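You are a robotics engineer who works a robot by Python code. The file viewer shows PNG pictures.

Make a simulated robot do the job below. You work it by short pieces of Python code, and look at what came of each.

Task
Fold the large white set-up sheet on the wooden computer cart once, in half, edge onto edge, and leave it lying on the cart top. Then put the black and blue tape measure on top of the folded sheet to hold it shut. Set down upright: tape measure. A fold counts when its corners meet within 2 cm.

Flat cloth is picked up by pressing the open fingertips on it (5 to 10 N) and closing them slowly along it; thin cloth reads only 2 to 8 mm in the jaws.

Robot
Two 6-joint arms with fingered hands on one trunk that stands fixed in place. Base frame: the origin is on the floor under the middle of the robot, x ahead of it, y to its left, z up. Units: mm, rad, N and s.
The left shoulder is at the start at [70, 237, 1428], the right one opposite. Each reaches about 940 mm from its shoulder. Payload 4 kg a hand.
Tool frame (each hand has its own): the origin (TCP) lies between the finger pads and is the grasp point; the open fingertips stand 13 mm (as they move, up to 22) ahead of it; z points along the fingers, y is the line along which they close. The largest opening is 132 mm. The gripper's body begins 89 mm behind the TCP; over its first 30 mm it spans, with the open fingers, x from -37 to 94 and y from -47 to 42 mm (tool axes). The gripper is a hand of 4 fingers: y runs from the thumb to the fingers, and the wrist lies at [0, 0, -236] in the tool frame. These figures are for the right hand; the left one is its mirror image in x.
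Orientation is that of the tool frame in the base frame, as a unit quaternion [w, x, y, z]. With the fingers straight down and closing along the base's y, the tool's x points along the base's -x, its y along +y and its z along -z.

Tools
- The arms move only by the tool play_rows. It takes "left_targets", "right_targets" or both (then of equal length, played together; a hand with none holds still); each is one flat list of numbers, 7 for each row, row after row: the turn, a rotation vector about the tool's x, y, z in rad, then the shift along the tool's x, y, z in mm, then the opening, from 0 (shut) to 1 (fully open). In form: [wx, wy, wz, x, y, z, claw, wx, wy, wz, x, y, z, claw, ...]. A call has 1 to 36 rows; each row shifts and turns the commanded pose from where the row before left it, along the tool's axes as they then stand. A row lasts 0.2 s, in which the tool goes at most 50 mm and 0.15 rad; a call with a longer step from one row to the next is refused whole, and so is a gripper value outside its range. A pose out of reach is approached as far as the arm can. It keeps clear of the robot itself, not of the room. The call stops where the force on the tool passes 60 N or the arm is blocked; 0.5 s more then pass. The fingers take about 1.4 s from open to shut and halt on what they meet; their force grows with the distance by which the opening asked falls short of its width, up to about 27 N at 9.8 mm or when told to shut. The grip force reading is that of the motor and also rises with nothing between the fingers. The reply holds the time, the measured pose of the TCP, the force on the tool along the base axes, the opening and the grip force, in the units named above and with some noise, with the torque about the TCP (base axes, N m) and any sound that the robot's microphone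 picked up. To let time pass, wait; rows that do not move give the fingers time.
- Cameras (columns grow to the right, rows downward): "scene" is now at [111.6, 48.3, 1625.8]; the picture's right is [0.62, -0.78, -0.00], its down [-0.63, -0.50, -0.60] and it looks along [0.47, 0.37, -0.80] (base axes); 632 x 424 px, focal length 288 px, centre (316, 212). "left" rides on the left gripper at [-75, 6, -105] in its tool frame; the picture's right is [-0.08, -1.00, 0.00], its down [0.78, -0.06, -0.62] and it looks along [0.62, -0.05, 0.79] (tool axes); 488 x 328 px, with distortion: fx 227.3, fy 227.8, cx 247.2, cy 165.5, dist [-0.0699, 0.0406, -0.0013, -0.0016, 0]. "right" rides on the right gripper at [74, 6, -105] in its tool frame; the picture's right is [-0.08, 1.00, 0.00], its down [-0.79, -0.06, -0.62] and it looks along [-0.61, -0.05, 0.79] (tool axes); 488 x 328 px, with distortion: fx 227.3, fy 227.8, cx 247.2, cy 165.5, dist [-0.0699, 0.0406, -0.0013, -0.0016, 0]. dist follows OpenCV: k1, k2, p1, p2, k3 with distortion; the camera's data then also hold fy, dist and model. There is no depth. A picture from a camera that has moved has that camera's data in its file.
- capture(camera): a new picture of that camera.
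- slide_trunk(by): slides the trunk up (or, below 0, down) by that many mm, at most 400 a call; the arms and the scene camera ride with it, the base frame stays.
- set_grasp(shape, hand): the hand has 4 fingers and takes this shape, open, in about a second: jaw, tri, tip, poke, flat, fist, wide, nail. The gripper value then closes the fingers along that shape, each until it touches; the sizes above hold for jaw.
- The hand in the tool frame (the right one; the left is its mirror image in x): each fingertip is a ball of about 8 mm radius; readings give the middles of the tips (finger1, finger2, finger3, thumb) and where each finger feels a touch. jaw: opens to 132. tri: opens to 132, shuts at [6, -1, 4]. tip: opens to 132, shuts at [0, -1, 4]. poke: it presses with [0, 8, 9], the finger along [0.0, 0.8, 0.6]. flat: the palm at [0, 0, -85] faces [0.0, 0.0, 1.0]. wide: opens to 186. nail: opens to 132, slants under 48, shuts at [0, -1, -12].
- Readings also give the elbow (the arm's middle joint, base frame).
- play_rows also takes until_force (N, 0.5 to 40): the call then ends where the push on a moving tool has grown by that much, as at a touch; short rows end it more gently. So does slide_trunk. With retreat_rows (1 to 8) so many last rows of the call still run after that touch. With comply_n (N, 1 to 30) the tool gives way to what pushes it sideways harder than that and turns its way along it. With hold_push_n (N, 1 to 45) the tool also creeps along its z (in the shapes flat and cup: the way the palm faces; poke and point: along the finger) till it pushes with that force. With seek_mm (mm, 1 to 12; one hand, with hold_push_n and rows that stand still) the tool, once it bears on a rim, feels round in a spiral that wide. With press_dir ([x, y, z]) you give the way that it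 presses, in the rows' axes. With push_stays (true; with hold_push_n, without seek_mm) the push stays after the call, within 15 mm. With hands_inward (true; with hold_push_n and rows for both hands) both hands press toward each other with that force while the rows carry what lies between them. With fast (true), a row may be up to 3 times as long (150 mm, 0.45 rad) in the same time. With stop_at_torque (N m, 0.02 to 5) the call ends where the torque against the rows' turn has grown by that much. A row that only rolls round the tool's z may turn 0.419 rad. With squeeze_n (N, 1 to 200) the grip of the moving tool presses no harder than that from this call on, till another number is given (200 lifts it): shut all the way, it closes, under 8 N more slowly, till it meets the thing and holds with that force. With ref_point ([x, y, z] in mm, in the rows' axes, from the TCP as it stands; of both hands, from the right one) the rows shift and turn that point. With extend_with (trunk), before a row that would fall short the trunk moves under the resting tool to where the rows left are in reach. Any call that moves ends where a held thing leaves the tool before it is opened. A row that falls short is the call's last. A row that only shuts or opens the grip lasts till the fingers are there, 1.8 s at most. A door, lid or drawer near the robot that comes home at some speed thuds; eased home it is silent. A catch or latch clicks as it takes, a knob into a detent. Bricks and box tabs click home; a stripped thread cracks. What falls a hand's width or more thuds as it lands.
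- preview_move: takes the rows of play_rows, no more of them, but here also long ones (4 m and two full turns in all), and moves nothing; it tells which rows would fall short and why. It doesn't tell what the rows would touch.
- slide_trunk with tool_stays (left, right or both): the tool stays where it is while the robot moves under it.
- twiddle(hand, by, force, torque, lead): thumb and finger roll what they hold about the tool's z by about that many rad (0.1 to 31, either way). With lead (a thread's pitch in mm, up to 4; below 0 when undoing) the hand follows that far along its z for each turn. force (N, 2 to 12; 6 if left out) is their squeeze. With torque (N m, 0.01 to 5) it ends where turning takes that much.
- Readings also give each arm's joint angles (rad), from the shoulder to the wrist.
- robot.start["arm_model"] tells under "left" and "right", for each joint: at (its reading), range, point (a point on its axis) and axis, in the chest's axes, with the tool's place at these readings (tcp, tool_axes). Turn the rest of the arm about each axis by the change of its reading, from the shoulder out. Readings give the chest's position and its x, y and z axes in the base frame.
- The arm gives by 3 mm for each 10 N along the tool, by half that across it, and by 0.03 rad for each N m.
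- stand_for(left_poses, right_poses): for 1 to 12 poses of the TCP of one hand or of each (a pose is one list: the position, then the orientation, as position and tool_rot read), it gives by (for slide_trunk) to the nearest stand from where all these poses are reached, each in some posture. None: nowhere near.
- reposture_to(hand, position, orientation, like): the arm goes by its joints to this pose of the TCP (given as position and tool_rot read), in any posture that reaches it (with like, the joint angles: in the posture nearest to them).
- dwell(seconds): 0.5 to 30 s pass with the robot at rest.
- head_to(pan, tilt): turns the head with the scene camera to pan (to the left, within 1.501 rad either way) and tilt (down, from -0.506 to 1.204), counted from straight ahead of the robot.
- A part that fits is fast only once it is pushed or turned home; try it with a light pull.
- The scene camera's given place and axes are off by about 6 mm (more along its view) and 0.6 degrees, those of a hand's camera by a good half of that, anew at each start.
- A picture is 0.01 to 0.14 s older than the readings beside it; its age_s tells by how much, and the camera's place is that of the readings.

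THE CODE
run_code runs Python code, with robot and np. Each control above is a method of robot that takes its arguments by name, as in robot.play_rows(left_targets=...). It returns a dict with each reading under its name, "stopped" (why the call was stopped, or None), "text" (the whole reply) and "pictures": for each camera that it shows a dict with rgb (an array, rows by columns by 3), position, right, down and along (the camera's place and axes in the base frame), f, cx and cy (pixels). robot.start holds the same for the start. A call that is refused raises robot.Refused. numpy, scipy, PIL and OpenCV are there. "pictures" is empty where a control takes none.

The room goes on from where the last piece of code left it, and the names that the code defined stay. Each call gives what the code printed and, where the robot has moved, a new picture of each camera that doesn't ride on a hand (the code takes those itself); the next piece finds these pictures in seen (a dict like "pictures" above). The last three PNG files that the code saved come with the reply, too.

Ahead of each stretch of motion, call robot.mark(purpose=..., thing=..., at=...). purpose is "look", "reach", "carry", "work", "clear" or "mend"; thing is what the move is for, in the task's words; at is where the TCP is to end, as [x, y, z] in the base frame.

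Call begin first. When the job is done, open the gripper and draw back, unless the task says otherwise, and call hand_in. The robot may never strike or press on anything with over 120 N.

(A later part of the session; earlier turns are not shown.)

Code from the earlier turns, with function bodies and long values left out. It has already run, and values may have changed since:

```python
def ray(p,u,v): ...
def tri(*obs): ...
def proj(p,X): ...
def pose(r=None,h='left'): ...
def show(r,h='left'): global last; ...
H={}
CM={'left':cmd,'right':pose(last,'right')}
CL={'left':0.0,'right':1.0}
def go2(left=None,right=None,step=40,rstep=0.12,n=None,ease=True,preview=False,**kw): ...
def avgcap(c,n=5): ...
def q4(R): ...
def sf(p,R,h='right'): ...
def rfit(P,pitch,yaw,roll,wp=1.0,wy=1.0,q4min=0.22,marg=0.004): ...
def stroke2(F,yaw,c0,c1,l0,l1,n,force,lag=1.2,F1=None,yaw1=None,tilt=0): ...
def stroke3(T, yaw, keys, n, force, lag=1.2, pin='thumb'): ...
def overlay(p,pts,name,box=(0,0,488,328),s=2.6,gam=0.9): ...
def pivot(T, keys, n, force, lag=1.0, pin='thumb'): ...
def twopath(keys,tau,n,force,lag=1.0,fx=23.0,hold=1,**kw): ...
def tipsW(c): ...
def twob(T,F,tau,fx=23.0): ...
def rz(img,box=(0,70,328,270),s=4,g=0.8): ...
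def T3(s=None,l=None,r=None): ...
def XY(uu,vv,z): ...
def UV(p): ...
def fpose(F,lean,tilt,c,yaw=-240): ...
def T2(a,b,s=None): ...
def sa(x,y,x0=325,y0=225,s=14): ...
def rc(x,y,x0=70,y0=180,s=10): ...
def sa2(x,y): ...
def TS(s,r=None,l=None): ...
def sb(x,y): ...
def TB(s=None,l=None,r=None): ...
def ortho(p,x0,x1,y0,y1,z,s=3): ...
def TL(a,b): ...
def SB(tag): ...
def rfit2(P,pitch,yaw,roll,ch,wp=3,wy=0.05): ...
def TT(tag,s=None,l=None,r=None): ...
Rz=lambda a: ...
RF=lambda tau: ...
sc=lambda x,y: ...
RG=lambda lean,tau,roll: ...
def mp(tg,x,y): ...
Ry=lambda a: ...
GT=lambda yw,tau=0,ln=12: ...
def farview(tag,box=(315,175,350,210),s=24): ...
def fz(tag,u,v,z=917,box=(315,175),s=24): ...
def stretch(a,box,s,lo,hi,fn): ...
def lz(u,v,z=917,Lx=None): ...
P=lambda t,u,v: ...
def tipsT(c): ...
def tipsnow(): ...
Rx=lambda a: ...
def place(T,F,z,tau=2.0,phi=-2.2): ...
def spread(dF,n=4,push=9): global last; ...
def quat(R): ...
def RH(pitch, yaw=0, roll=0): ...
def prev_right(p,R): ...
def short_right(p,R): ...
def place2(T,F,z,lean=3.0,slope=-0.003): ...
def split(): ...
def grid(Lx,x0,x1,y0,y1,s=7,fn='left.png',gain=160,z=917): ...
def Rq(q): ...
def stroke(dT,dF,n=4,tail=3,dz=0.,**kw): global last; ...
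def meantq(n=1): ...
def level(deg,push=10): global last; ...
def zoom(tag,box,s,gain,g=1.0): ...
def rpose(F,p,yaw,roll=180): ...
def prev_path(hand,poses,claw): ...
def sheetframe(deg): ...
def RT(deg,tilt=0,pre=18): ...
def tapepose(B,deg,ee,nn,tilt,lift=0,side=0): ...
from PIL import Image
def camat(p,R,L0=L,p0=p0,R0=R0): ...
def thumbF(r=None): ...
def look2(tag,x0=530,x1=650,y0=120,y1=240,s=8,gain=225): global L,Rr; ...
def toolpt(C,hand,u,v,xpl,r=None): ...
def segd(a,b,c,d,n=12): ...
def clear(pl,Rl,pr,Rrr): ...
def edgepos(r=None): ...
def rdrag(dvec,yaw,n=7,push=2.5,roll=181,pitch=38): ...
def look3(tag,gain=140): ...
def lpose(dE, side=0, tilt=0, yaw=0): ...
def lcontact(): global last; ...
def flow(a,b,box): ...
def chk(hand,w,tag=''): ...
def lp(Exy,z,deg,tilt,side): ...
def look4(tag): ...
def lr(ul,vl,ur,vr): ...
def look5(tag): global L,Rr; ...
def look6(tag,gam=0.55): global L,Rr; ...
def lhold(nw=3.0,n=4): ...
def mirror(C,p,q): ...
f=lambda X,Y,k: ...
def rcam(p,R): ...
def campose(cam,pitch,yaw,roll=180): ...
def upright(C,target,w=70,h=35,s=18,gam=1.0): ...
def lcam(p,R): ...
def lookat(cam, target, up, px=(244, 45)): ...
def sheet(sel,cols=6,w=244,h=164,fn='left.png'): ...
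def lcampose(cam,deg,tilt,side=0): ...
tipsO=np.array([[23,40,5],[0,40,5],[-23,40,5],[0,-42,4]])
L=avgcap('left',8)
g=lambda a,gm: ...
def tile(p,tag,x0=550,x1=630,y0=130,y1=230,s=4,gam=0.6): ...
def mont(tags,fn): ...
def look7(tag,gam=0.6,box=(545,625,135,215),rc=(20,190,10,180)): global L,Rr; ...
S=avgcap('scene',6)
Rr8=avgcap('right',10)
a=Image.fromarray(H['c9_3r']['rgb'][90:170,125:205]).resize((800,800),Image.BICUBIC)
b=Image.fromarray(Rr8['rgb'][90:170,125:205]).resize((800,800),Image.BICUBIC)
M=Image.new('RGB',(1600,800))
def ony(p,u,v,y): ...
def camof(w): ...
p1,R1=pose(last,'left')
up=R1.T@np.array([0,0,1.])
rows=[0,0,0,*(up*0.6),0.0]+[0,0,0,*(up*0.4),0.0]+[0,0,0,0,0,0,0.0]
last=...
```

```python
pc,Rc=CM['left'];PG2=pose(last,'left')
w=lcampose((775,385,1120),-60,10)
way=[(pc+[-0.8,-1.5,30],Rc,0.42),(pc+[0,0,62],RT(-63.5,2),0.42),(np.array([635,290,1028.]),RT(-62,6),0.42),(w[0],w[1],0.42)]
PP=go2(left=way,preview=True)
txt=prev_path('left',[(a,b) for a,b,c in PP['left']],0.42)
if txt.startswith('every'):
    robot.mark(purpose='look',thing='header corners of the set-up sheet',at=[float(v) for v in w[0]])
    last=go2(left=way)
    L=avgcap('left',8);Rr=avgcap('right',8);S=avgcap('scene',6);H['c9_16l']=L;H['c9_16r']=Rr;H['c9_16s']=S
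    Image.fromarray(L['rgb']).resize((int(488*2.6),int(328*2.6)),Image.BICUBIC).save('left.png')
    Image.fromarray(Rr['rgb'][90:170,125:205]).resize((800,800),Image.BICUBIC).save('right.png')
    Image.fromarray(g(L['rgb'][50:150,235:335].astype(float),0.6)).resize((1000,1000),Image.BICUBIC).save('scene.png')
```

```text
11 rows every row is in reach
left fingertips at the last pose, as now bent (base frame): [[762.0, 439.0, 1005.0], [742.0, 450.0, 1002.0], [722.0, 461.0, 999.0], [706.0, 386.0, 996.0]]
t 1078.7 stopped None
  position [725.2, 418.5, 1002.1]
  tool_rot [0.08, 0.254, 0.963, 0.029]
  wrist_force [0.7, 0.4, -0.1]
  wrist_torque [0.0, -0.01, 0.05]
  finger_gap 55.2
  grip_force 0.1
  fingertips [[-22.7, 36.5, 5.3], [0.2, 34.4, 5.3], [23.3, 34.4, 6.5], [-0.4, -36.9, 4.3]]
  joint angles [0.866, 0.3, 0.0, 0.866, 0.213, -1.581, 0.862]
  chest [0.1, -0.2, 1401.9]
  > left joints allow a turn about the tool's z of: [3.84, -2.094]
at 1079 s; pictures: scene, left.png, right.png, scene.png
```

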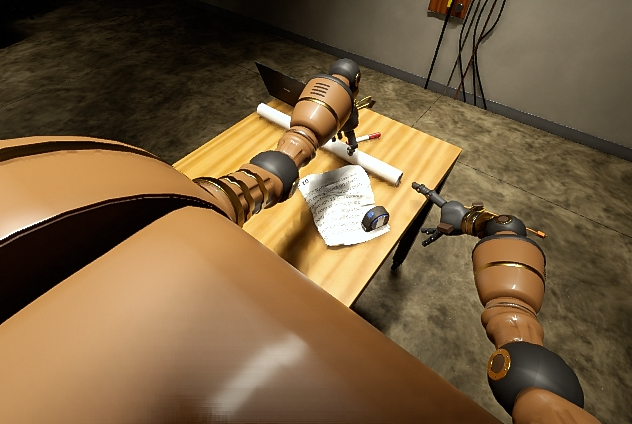

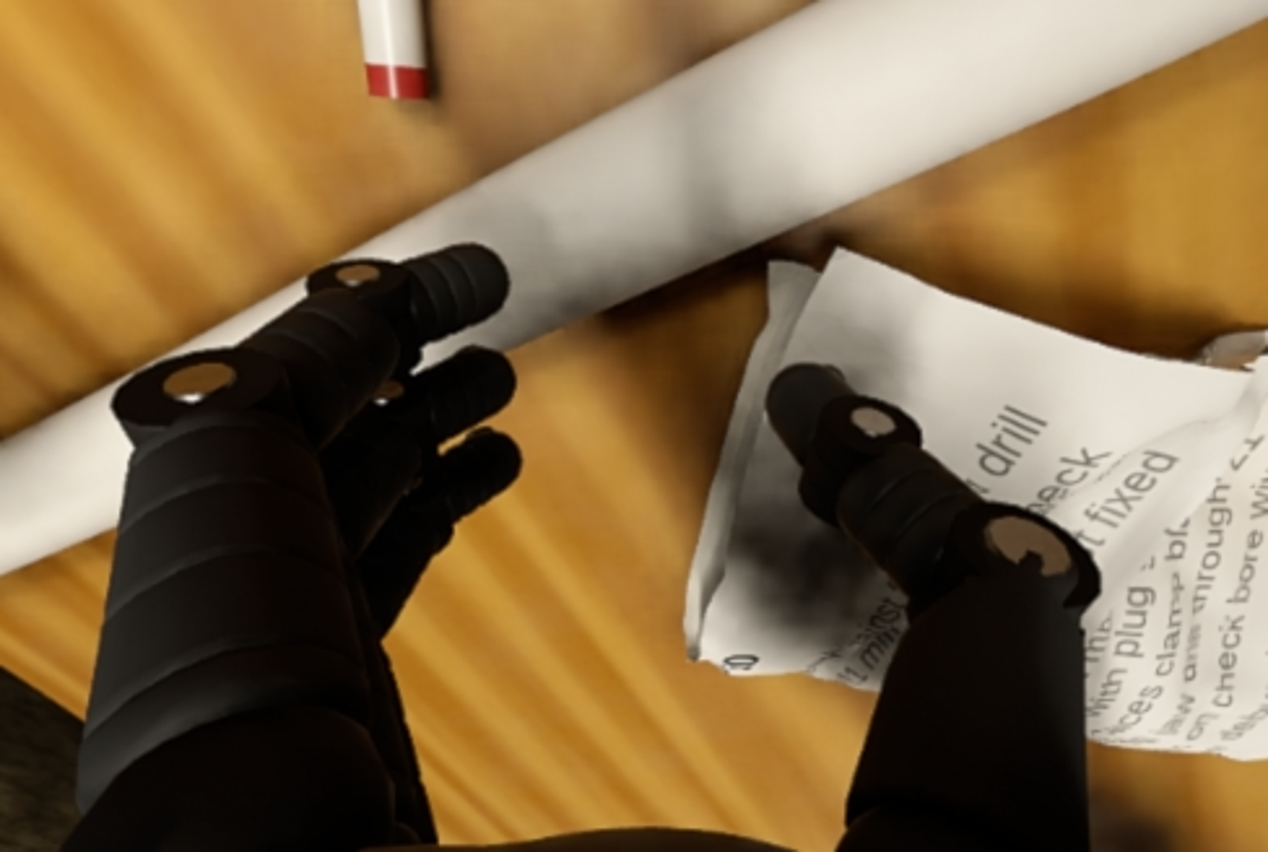

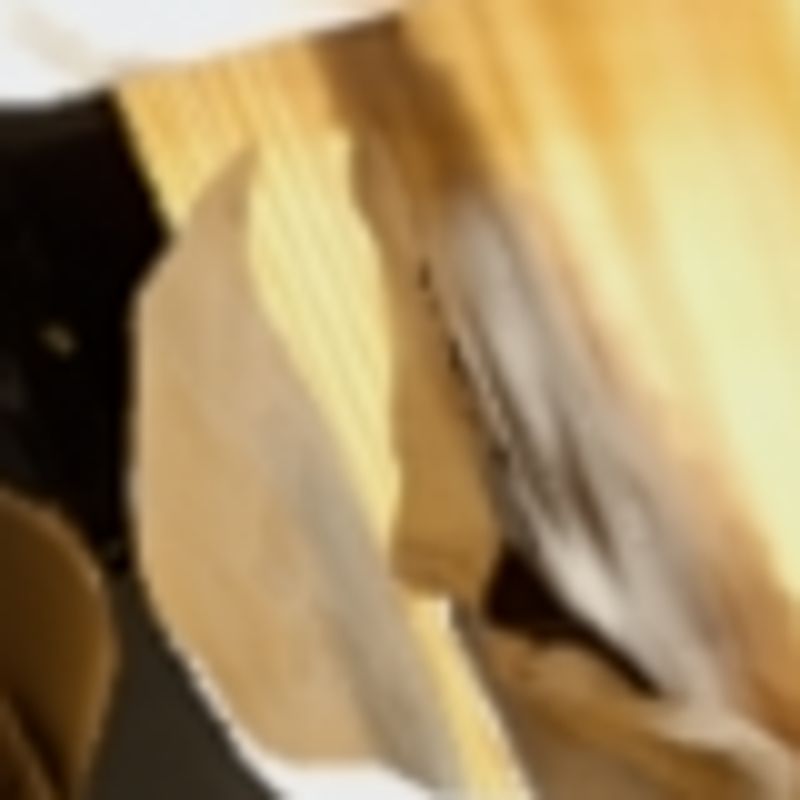

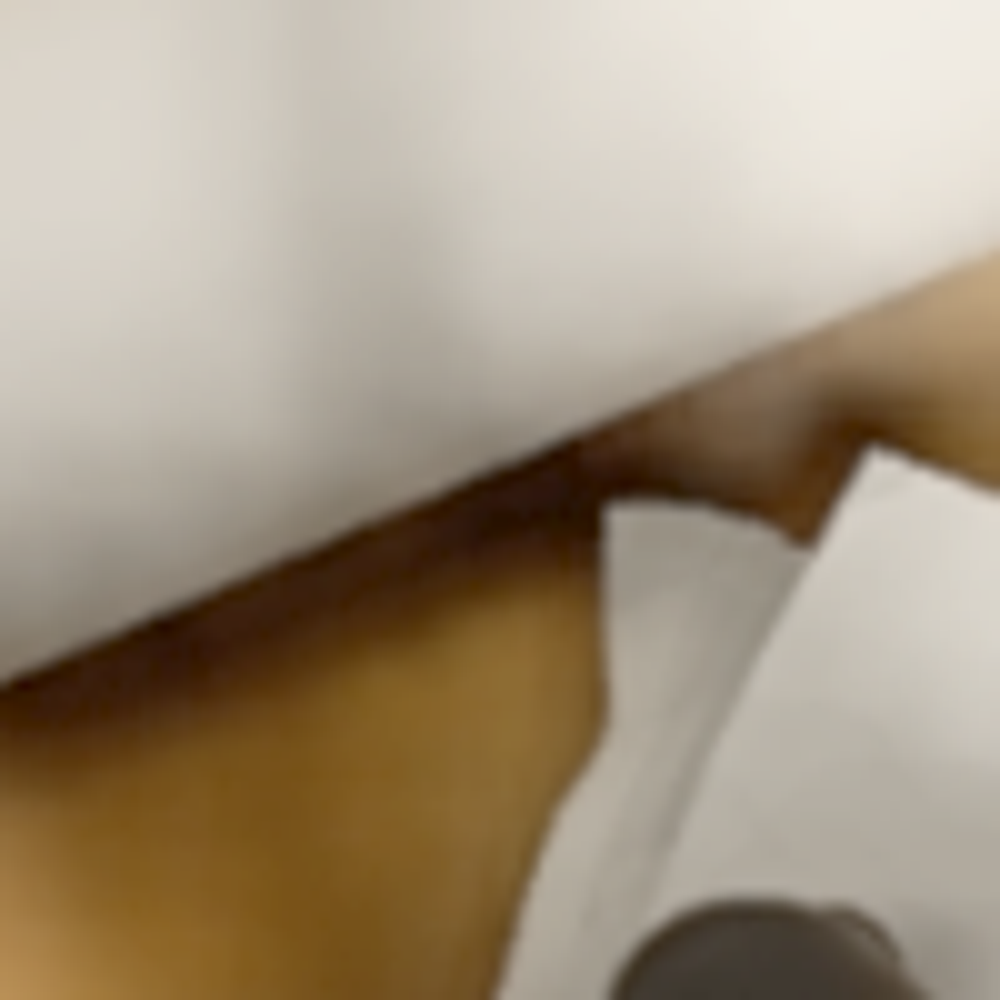

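```python
def hdr(L,Rr,lB,lA,rB,rA):
    XB,eB=tri((L,*lB),(Rr,*rB));XA,eA=tri((L,*lA),(Rr,*rA))
    print('B',XB.round(1),np.round(eB,1),'A',XA.round(1),np.round(eA,1),'B-A',(XB-XA).round(1),'dist %.1f'%np.linalg.norm(XB-XA));return XB,XA
XB,XA=hdr(L,Rr,(235+87.2-.5,50+44.2-.5),(235+60.2-.5,50+50.1-.5),(125+25.9-.5,90+14.2-.5),(125+35.2-.5,90+12.2-.5))
Image.fromarray(S['rgb'][150:260,285:405]).resize((120*9,110*9),Image.BICUBIC).save('scene.png')
print(proj(S,[XB,XA]).round(1))
```

```text
B [726.  363.3 940. ] [0.9 0.9] A [724.8 383.  923.7] [0.3 0.3] B-A [  1.2 -19.7  16.2] dist 25.6
[[357.4 168.5]
 [351.6 169.6]]
at 1079 s; pictures: scene.png
```

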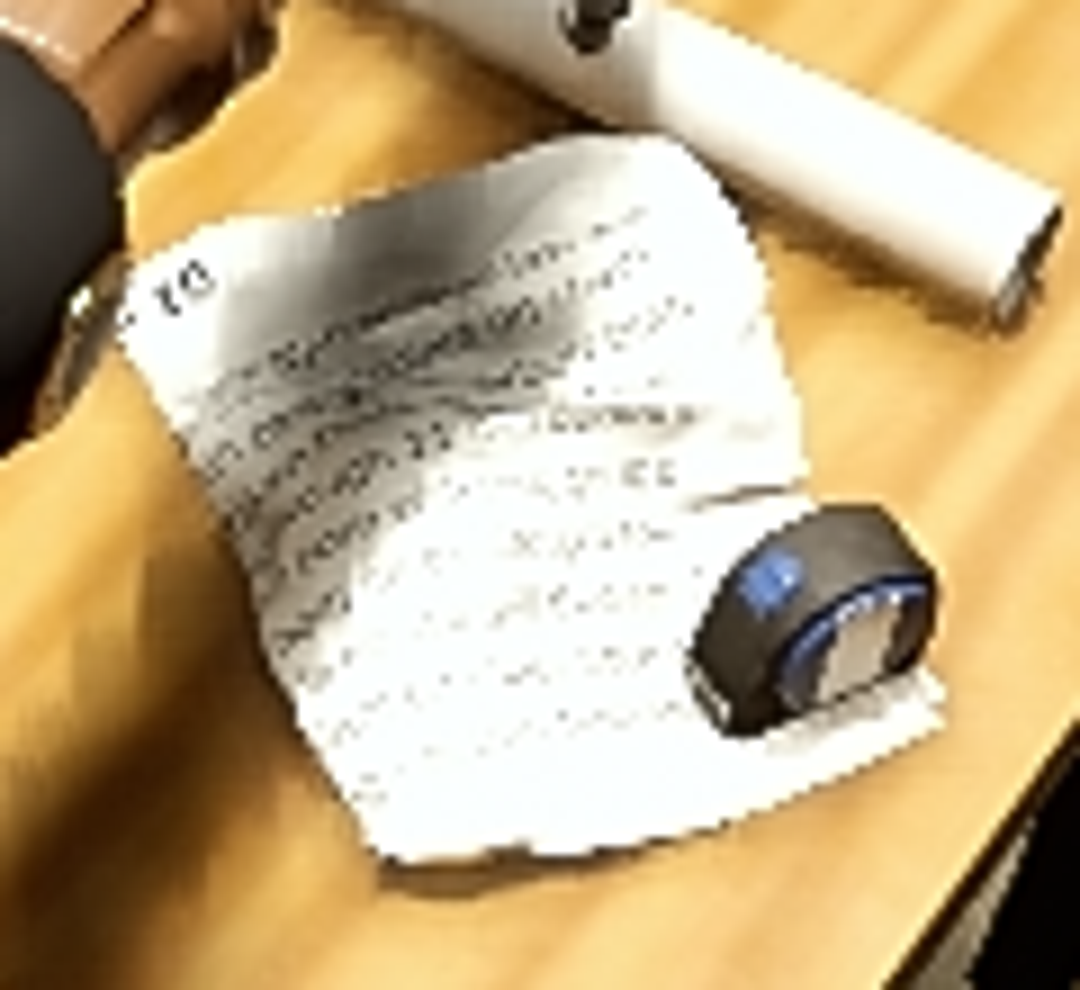

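```python
CM['right']=pose(last,'right')
wr=[(*campose((715,10,975),35,5),1.0),(*rpose((585,138,950),38,-11,181),1.0),(*rpose((575,163,934),38,-11.5,181),1.0),(*rpose((574.3,168.8,927),38,-11.7,181),1.0)]
robot.mark(purpose='reach',thing='far corner of the set-up sheet',at=[float(v) for v in wr[-1][0]])
PP=go2(right=wr,preview=True,n=11)
txt=prev_path('right',[(a,b) for a,b,c in PP['right']],1.0)
if txt.startswith('every'):
    last=go2(right=wr,n=11,squeeze_n=3)
    CM['right']=pose(last,'right')
    dn=[float(v) for v in CM['right'][1].T@np.array([0,0,-1.])]
    last=robot.play_rows(right_targets=[0,0,0,0,0,0,1.0]*7,hold_push_n=3.5,press_dir=dn,squeeze_n=3,push_stays=True);show(last,'right');CM['right']=pose(last,'right')
    print(thumbF().round(1))
def look8(tag):
    global L,Rr,S
    L=avgcap('left',6);Rr=avgcap('right',8);S=avgcap('scene',6);H[tag+'l']=L;H[tag+'r']=Rr;H[tag+'s']=S
    Image.fromarray(g(L['rgb'][50:150,260:360].astype(float),0.6)).resize((1000,1000),Image.BICUBIC).save('left.png')
    Image.fromarray(Rr['rgb'][70:170,70:170]).resize((1000,1000),Image.BICUBIC).save('right.png')
    Image.fromarray(S['rgb'][150:260,295:415]).resize((120*8,110*8),Image.BICUBIC).save('scene.png')
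look8('c9_17')
```

```text
11 rows every row is in reach
right fingertips at the last pose, as now bent (base frame): [[621.0, 52.0, 795.0], [592.0, 78.0, 808.0], [575.0, 43.0, 796.0], [576.0, 167.0, 926.0]]
t 1081.4 stopped None
  position [584.7, 119.5, 870.6]
  tool_rot [-0.438, 0.893, 0.085, -0.048]
  wrist_force [-0.2, 0.1, 0.6]
  wrist_torque [0.03, 0.03, 0.02]
  finger_gap 131.8
  grip_force 0.1
  fingertips [[23.2, 103.5, -12.4], [0.4, 74.2, 5.5], [-23.0, 102.9, -11.8], [-0.1, -74.2, 3.9]]
  joint angles [0.737, -0.257, 0.0, 0.443, 0.752, -1.318, 1.316]
  chest [0.0, -0.3, 1401.9]
  > right joints allow a turn about the tool's z of: [1.571, -4.189]
t 1083.3 stopped None
  position [585.0, 119.0, 863.2]
  tool_rot [-0.44, 0.893, 0.085, -0.048]
  wrist_force [0.1, 0.2, 2.9]
  wrist_torque [0.11, 0.02, 0.02]
  finger_gap 131.0
  grip_force 0.2
  fingertips [[23.2, 103.5, -12.4], [0.4, 74.2, 5.5], [-23.0, 102.9, -11.8], [-0.3, -76.5, 3.6]]
  joint angles [0.789, -0.251, 0.0, 0.325, 0.784, -1.269, 1.264]
  chest [-0.1, -0.4, 1401.9]
  > right_touch: [-, -, -, [-0.1, -70.3, 8.2]]
  > right joints allow a turn about the tool's z of: [1.745, -4.189]
[575.8 167.5 921.7]
at 1083 s; pictures: scene, left.png, right.png, scene.png
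```

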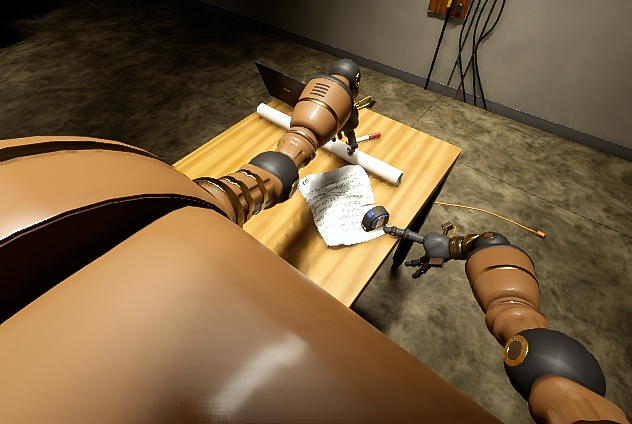

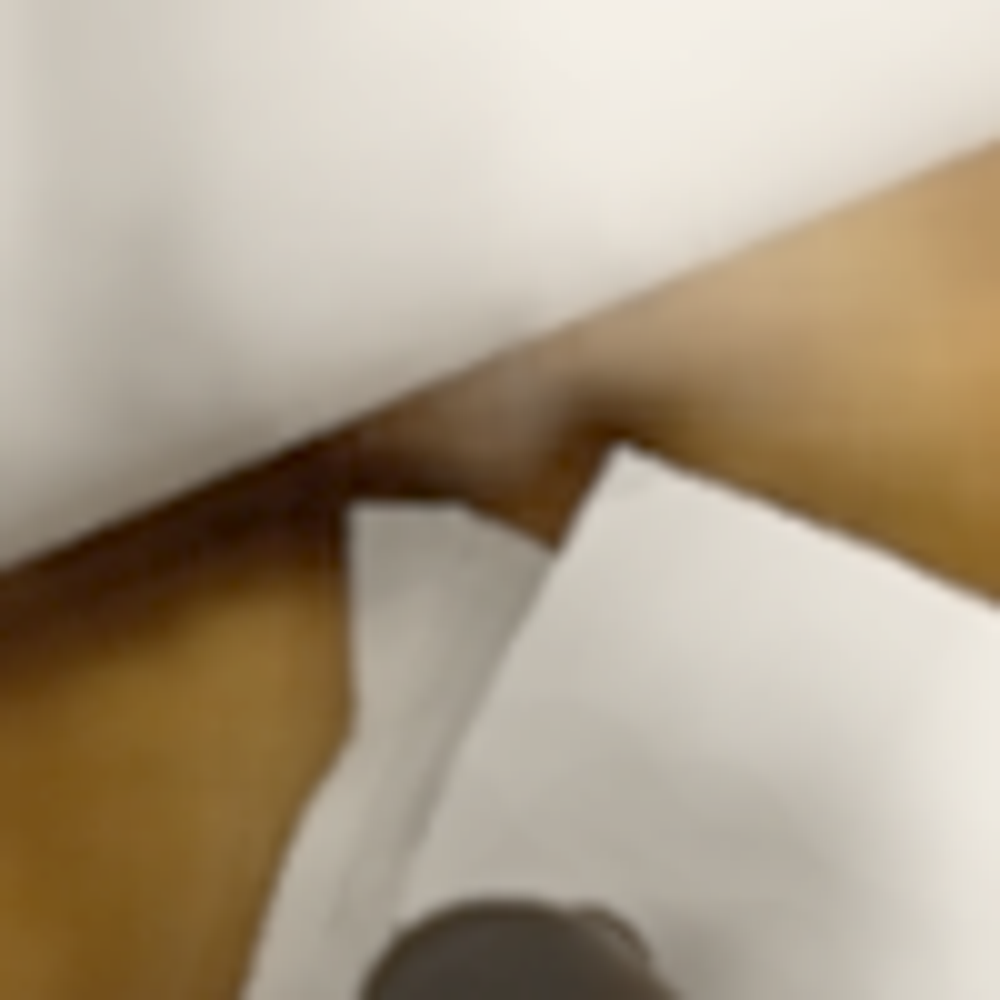

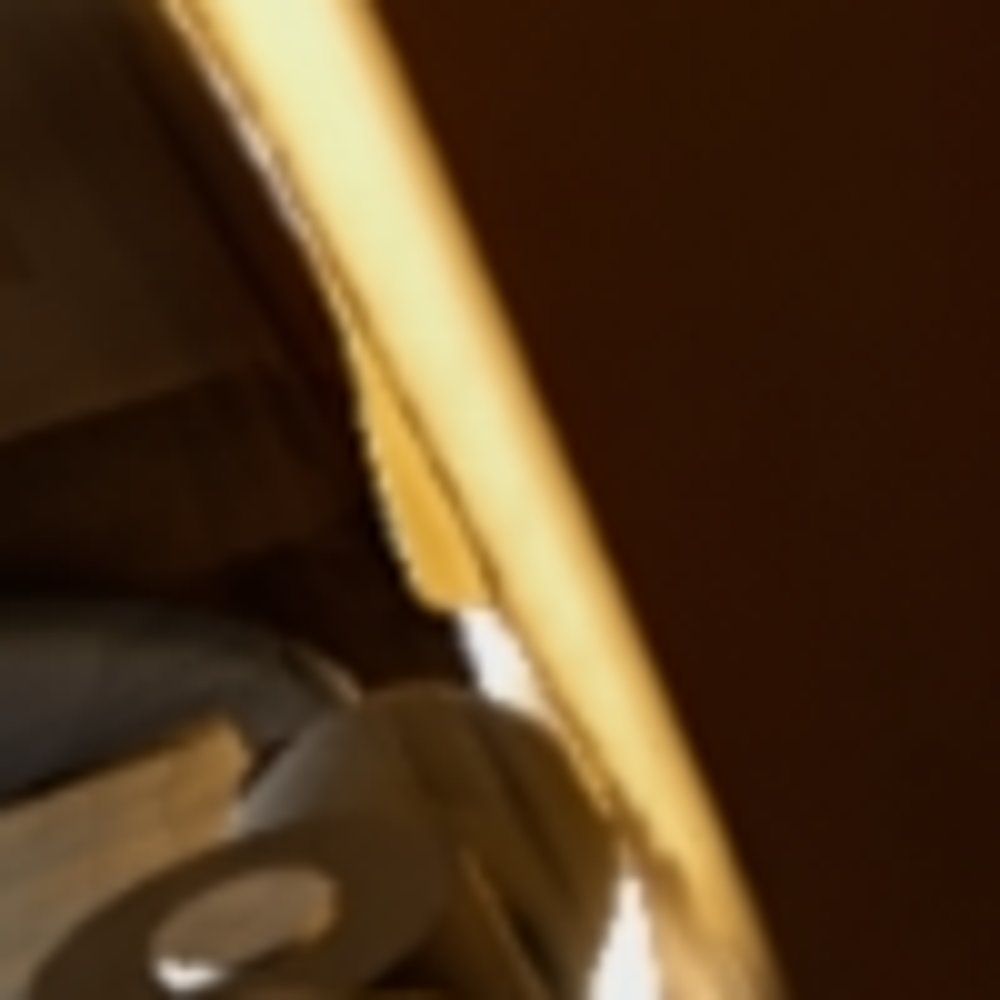

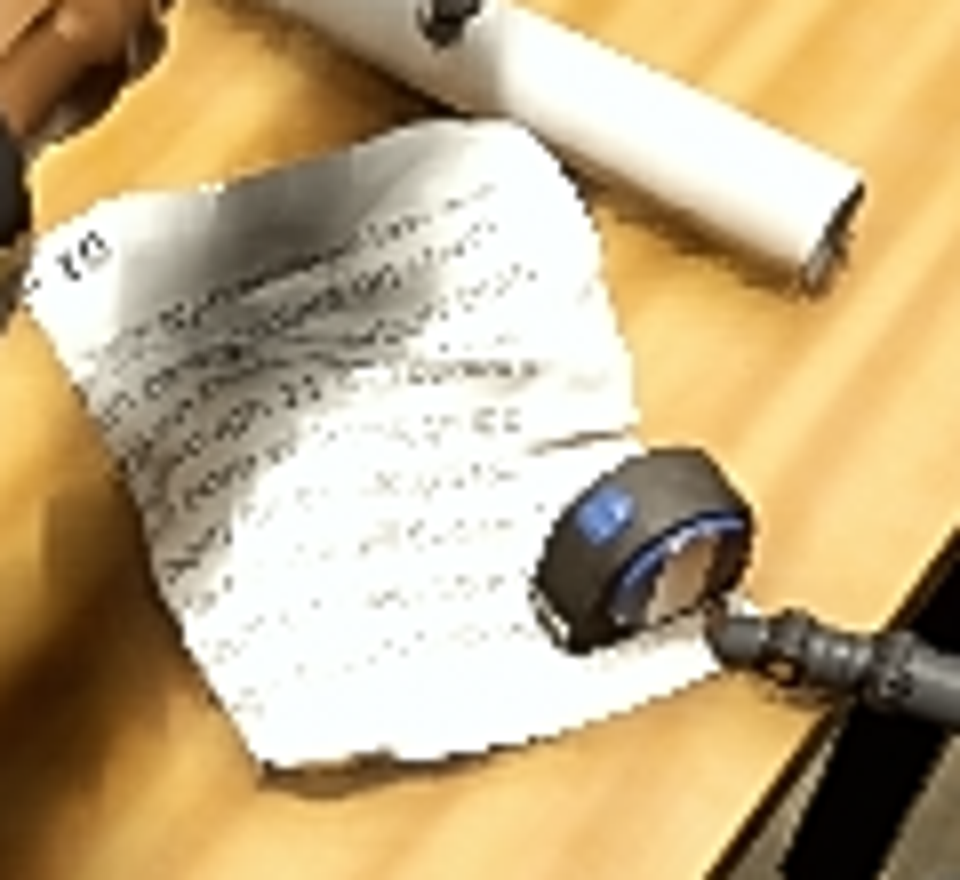

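```python
robot.mark(purpose='work',thing='far corner of the set-up sheet',at=[585.,113.,864.])
last=rdrag(np.array([0.3,-6.0,0]),-11.7,n=6,push=4.0)
look8('c9_18')
print(H['c9_17r']['position'],Rr['position'])
```

```text
t 1084.8 stopped None
  position [585.1, 114.1, 866.1]
  tool_rot [-0.438, 0.894, 0.084, -0.05]
  wrist_force [0.2, 2.1, 5.4]
  wrist_torque [0.14, 0.04, -0.01]
  finger_gap 131.5
  grip_force 0.0
  fingertips [[23.2, 103.5, -12.4], [0.4, 74.2, 5.5], [-23.0, 102.9, -11.8], [-0.9, -74.8, 3.3]]
  joint angles [0.754, -0.248, 0.0, 0.4, 0.764, -1.302, 1.293]
  chest [-0.4, 0.0, 1401.9]
  > right_touch: [-, -, -, [-0.1, -69.1, 9.1]]
  > right joints allow a turn about the tool's z of: [1.571, -4.189]
F [575.7 161.5 923.3] left force [-0.6, -0.1, -0.5]
[675.1  49.3 922.4] [676.2  44.3 924.1]
at 1085 s; pictures: scene, left.png, right.png, scene.png
```

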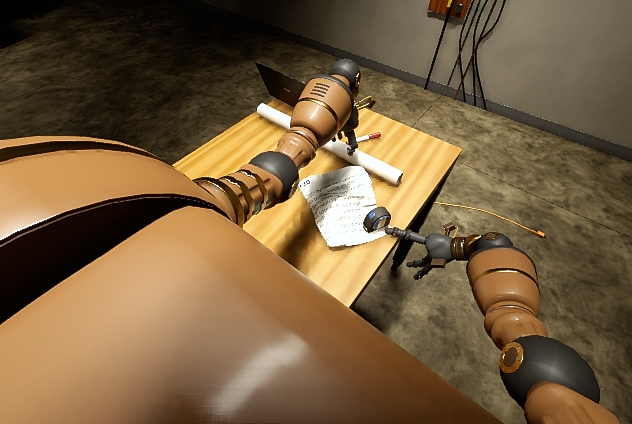

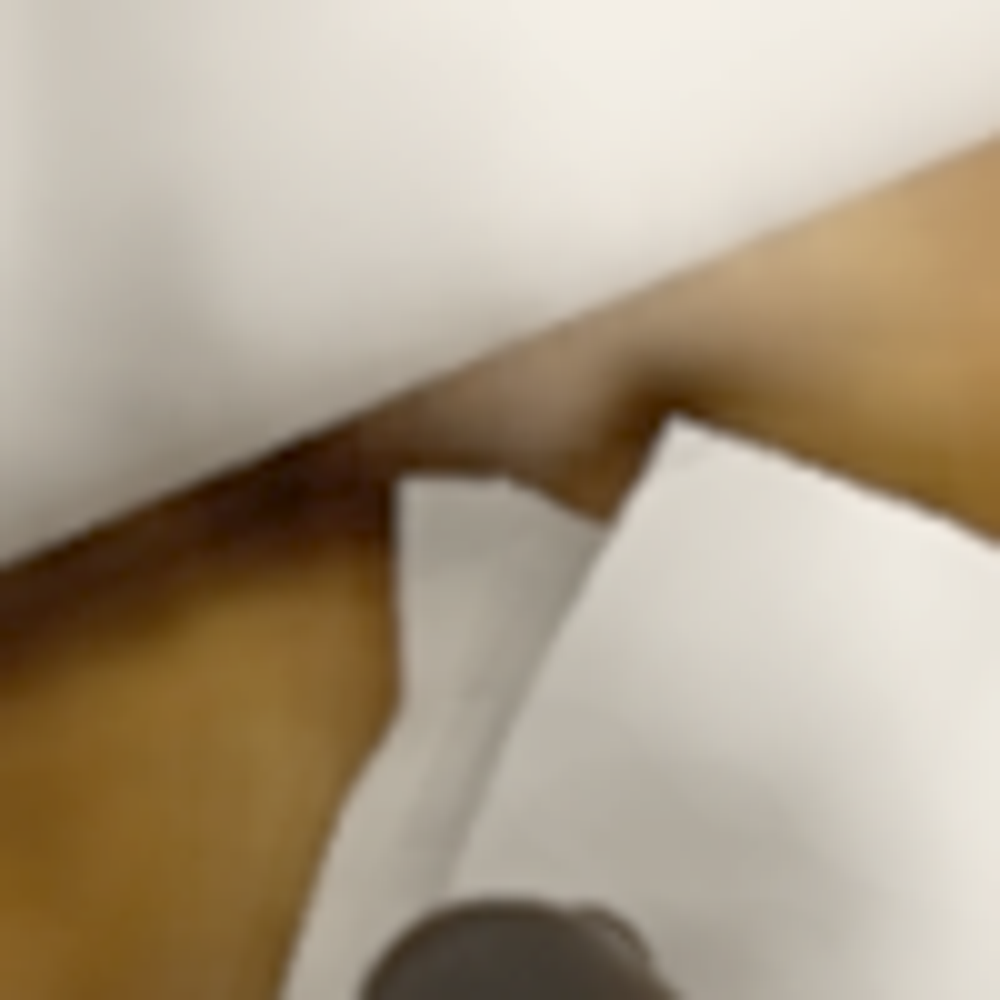

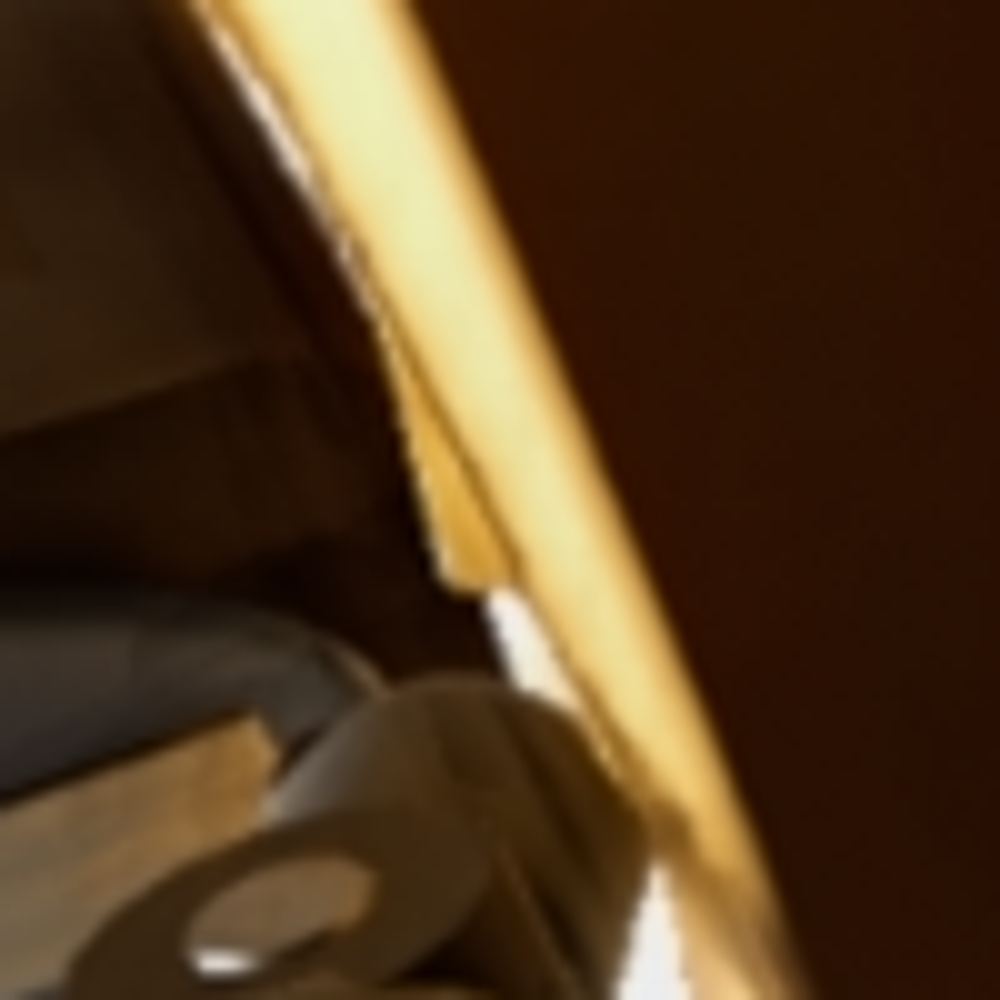

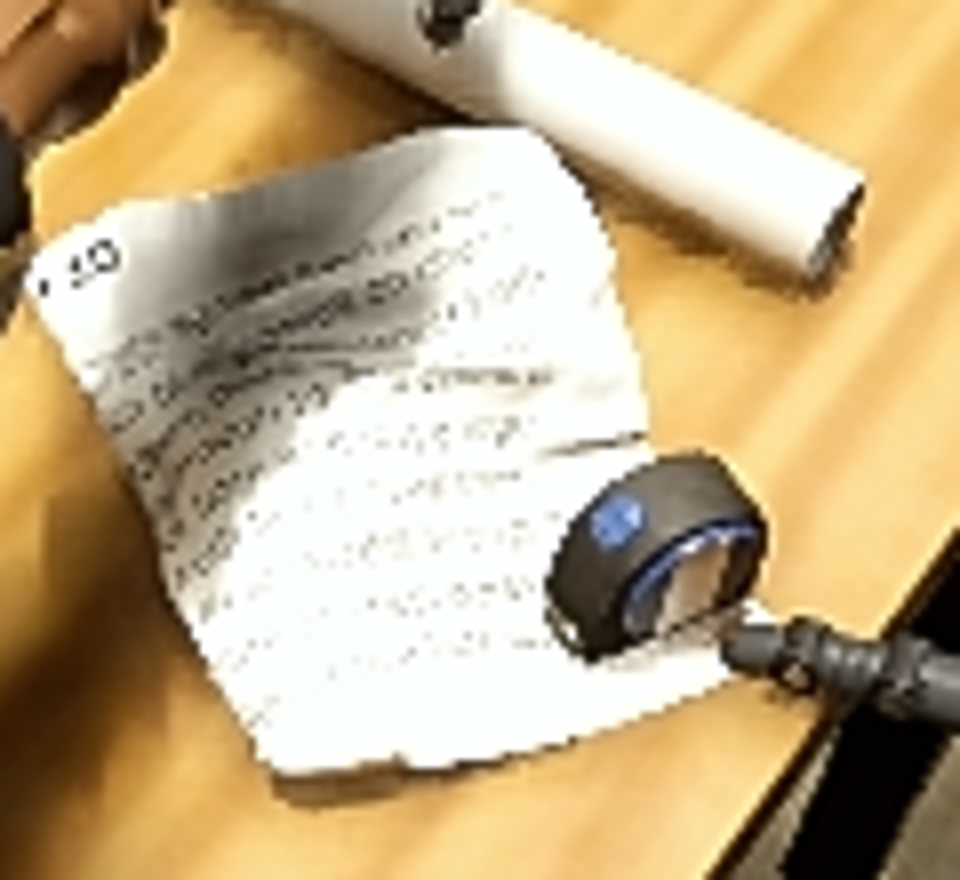

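```python
CM['left']=pose(last,'left')
pg=PG2[0]+[0.0,-5.5,0];Rg=PG2[1]
way=[(np.array([635,288,1028.]),RT(-62,6),0.45),(pg+[0,0,60],RT(-63.5,2),0.45),(pg+[-0.3,-0.6,42],Rg,0.45)]
robot.mark(purpose='reach',thing='tape measure',at=[float(v) for v in pg])
PP=go2(left=way,preview=True)
txt=prev_path('left',[(a,b) for a,b,c in PP['left']],0.45)
if txt.startswith('every'):
    last=go2(left=way)
    print(last['right_wrist_force'],thumbF().round(1))
    look7('c9_19',box=(545,625,135,215))
    # tape top outline before and now
    M=Image.new('RGB',(1440,840))
    for i,t in enumerate(('c9_15l','c9_19l')):
        o=ortho(H[t],535,655,140,280,970,6)
        M.paste(Image.fromarray(g(o.astype(float),0.6)).crop((60,0,780,720)),(720*i,0))
    M.save('right.png')
```

```text
10 rows every row is in reach
left fingertips at the last pose, as now bent (base frame): [[614.0, 227.0, 1003.0], [594.0, 235.0, 996.0], [574.0, 245.0, 989.0], [564.0, 170.0, 989.0]]
t 1087.4 stopped None
  position [577.9, 204.2, 995.8]
  tool_rot [0.161, 0.217, 0.963, 0.019]
  wrist_force [0.4, -0.3, -0.3]
  wrist_torque [0.01, -0.02, 0.01]
  finger_gap 57.5
  grip_force 0.0
  fingertips [[-23.0, 37.0, 4.9], [0.2, 36.3, 4.8], [22.4, 36.9, 5.4], [-0.2, -39.2, 4.2]]
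  joint angles [0.272, -0.084, 0.0, 1.855, -0.052, -1.805, 1.117]
  chest [-0.6, -0.3, 1402.0]
  > right_touch: [-, -, -, [0.5, -69.2, 8.6]]
  > left joints allow a turn about the tool's z of: [4.014, -1.745]
[0.6, -0.8, 5.8] [576.3 161.9 923.3]
at 1087 s; pictures: scene, left.png, scene.png, right.png
```

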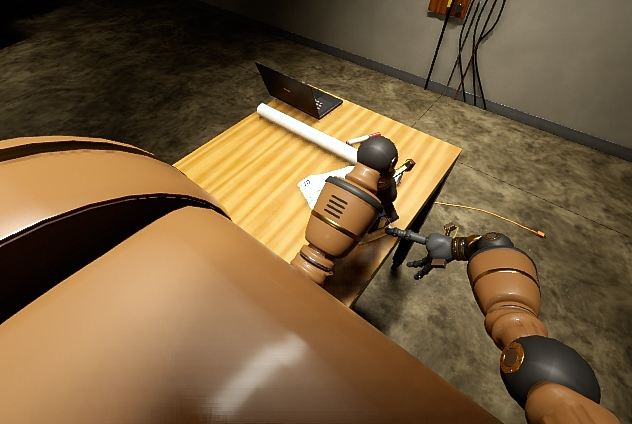

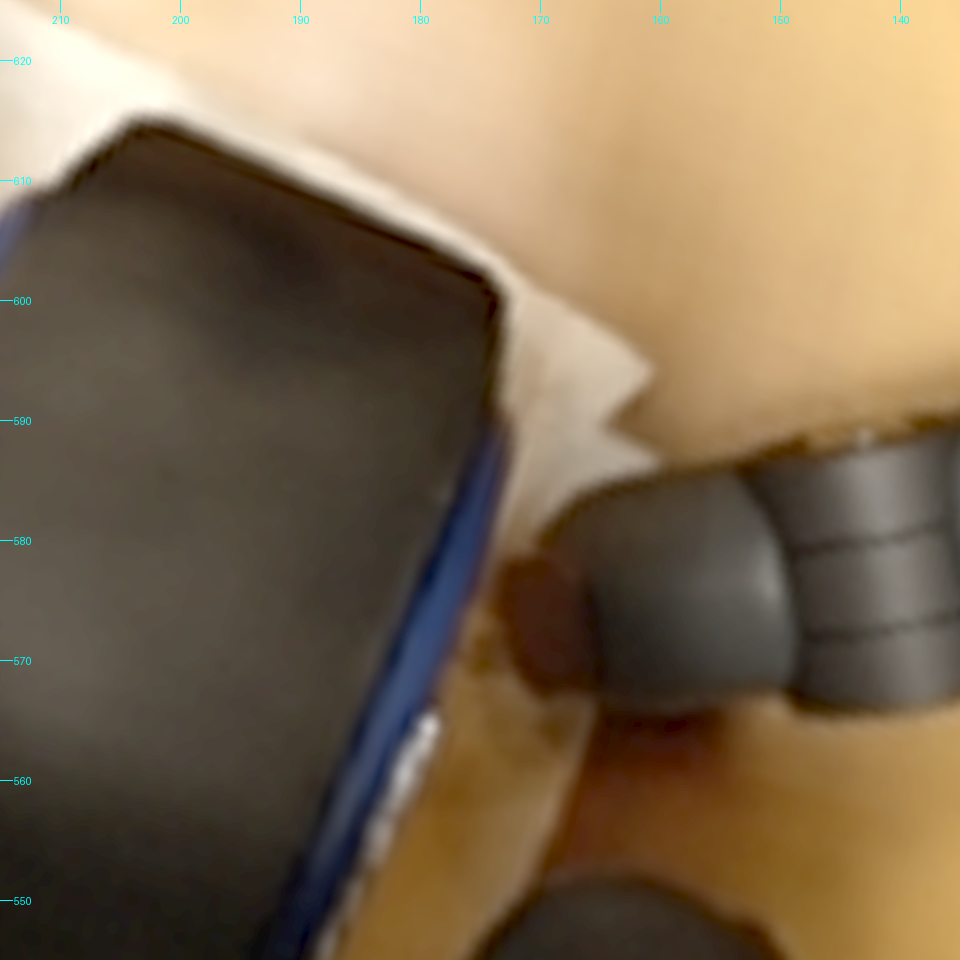

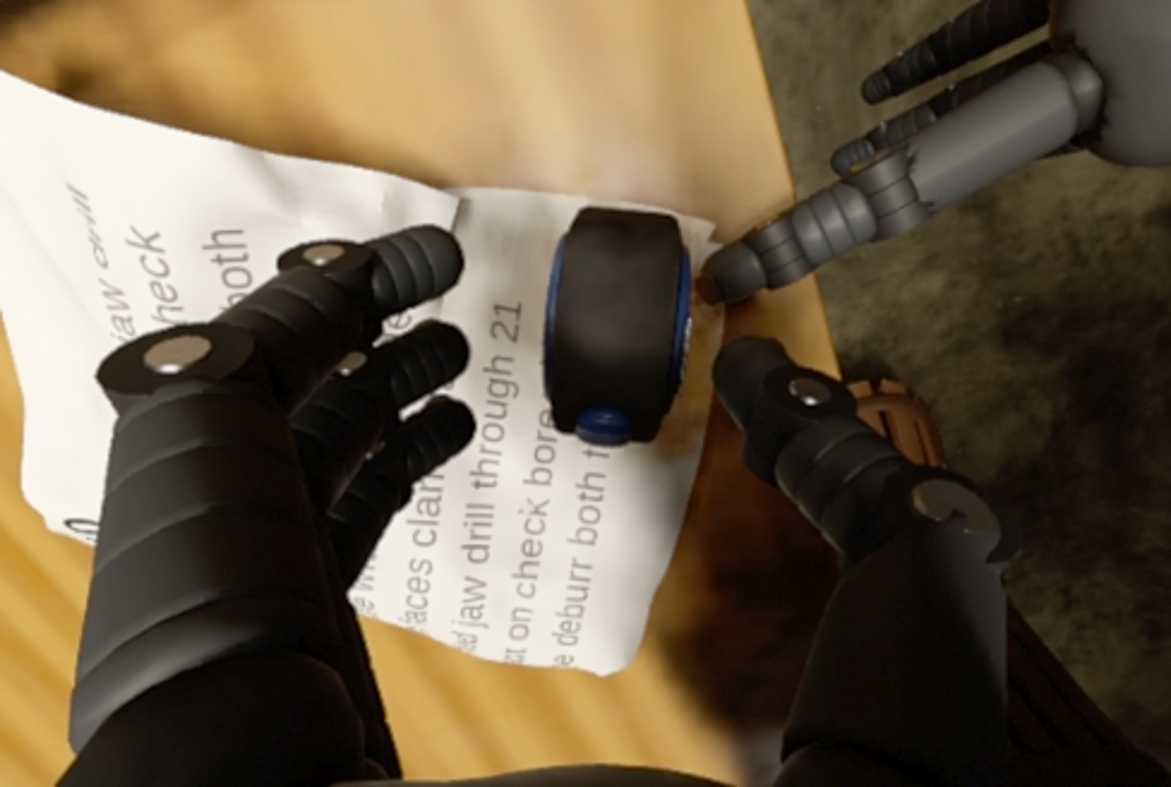

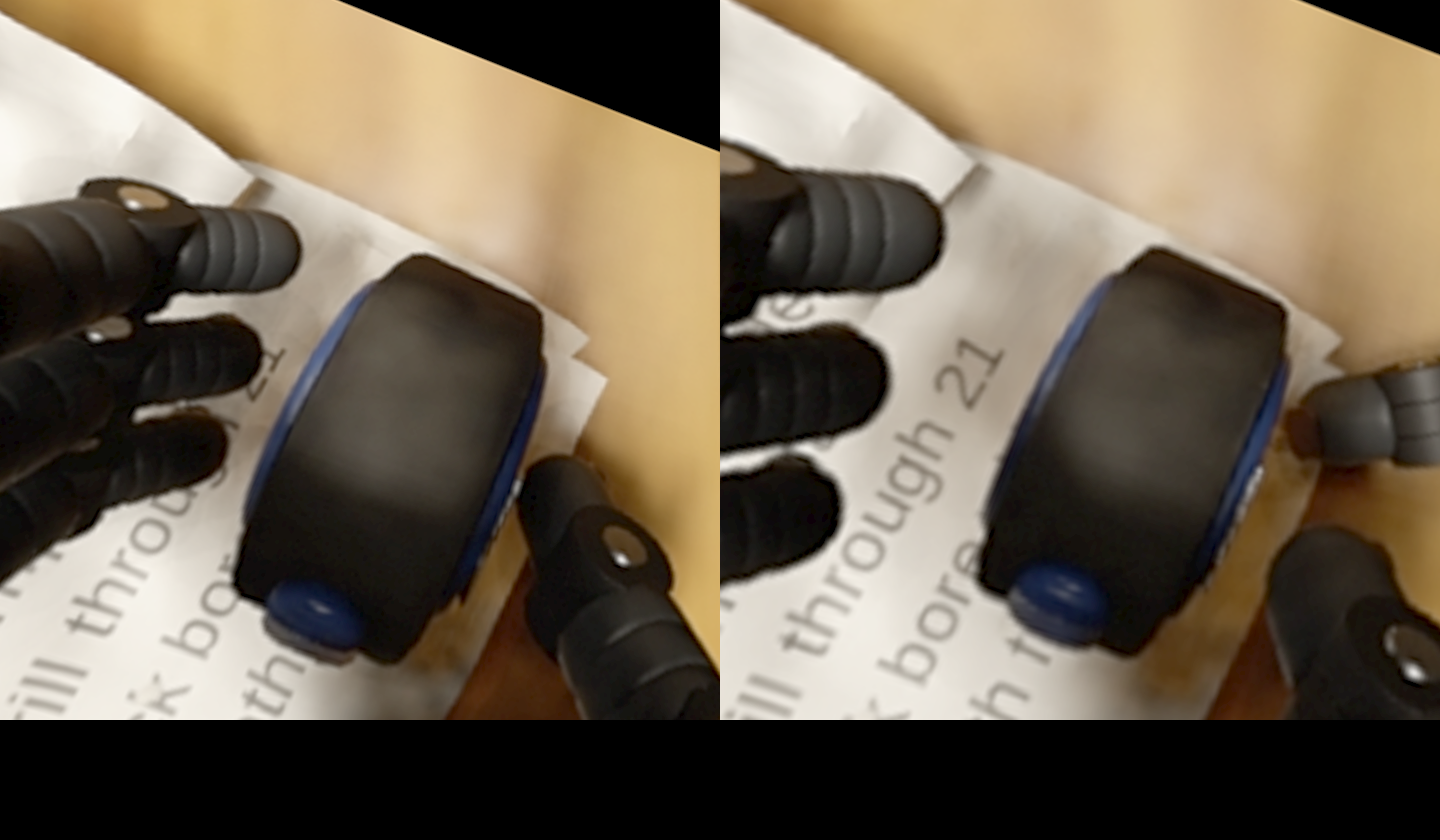

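```python
pg=PG2[0]+[1.2,-4.2,0.0]
last=go2(left=[(pg+[0,0,18],Rg,0.45),(pg,Rg,0.45)],n=4)
last=robot.play_rows(left_targets=[0,0,0,0,0,0,0.0]*2,squeeze_n=27);show(last,'left');CL['left']=0.0
print(last['right_wrist_force'],thumbF().round(1),edgepos().round(1))
look7('c9_20',box=(545,625,135,215))
```

```text
t 1088.6 stopped None
  position [579.4, 205.6, 954.9]
  tool_rot [0.161, 0.217, 0.963, 0.019]
  wrist_force [0.0, 0.4, 0.3]
  wrist_torque [0.02, 0.01, -0.02]
  finger_gap 57.5
  grip_force 0.0
  fingertips [[-23.0, 37.0, 4.9], [0.2, 36.3, 4.8], [22.4, 36.9, 5.4], [-0.2, -39.2, 4.2]]
  joint angles [0.229, -0.072, 0.0, 1.784, -0.038, -1.689, 1.122]
  chest [-0.6, -0.2, 1401.9]
  > right_touch: [-, -, -, [0.5, -69.2, 8.5]]
  > left joints allow a turn about the tool's z of: [4.014, -1.745]
t 1091.4 stopped None
  position [579.3, 205.2, 954.5]
  tool_rot [0.161, 0.217, 0.963, 0.019]
  wrist_force [0.3, 0.3, 0.0]
  wrist_torque [-0.05, -0.01, 0.02]
  finger_gap 27.3
  grip_force 26.9
  fingertips [[-23.3, 16.1, 5.5], [-0.3, 15.7, 5.7], [23.2, 16.9, 5.7], [0.3, -28.1, 3.0]]
  joint angles [0.229, -0.072, 0.0, 1.784, -0.038, -1.688, 1.122]
  chest [-0.6, -0.4, 1402.0]
  > left_touch: [[-22.6, 9.9, 4.0], [0.4, 10.8, 5.2], [23.1, 11.7, 4.3], [0.4, -20.7, 3.9]]
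  > right_touch: [-, -, -, [0.3, -68.9, 8.9]]
  > left joints allow a turn about the tool's z of: [4.014, -1.745]
[-0.7, -0.1, 5.2] [577.  161.8 923.5] [608.  189.4 914.2]
at 1091 s; pictures: scene, left.png, right.png, scene.png
```

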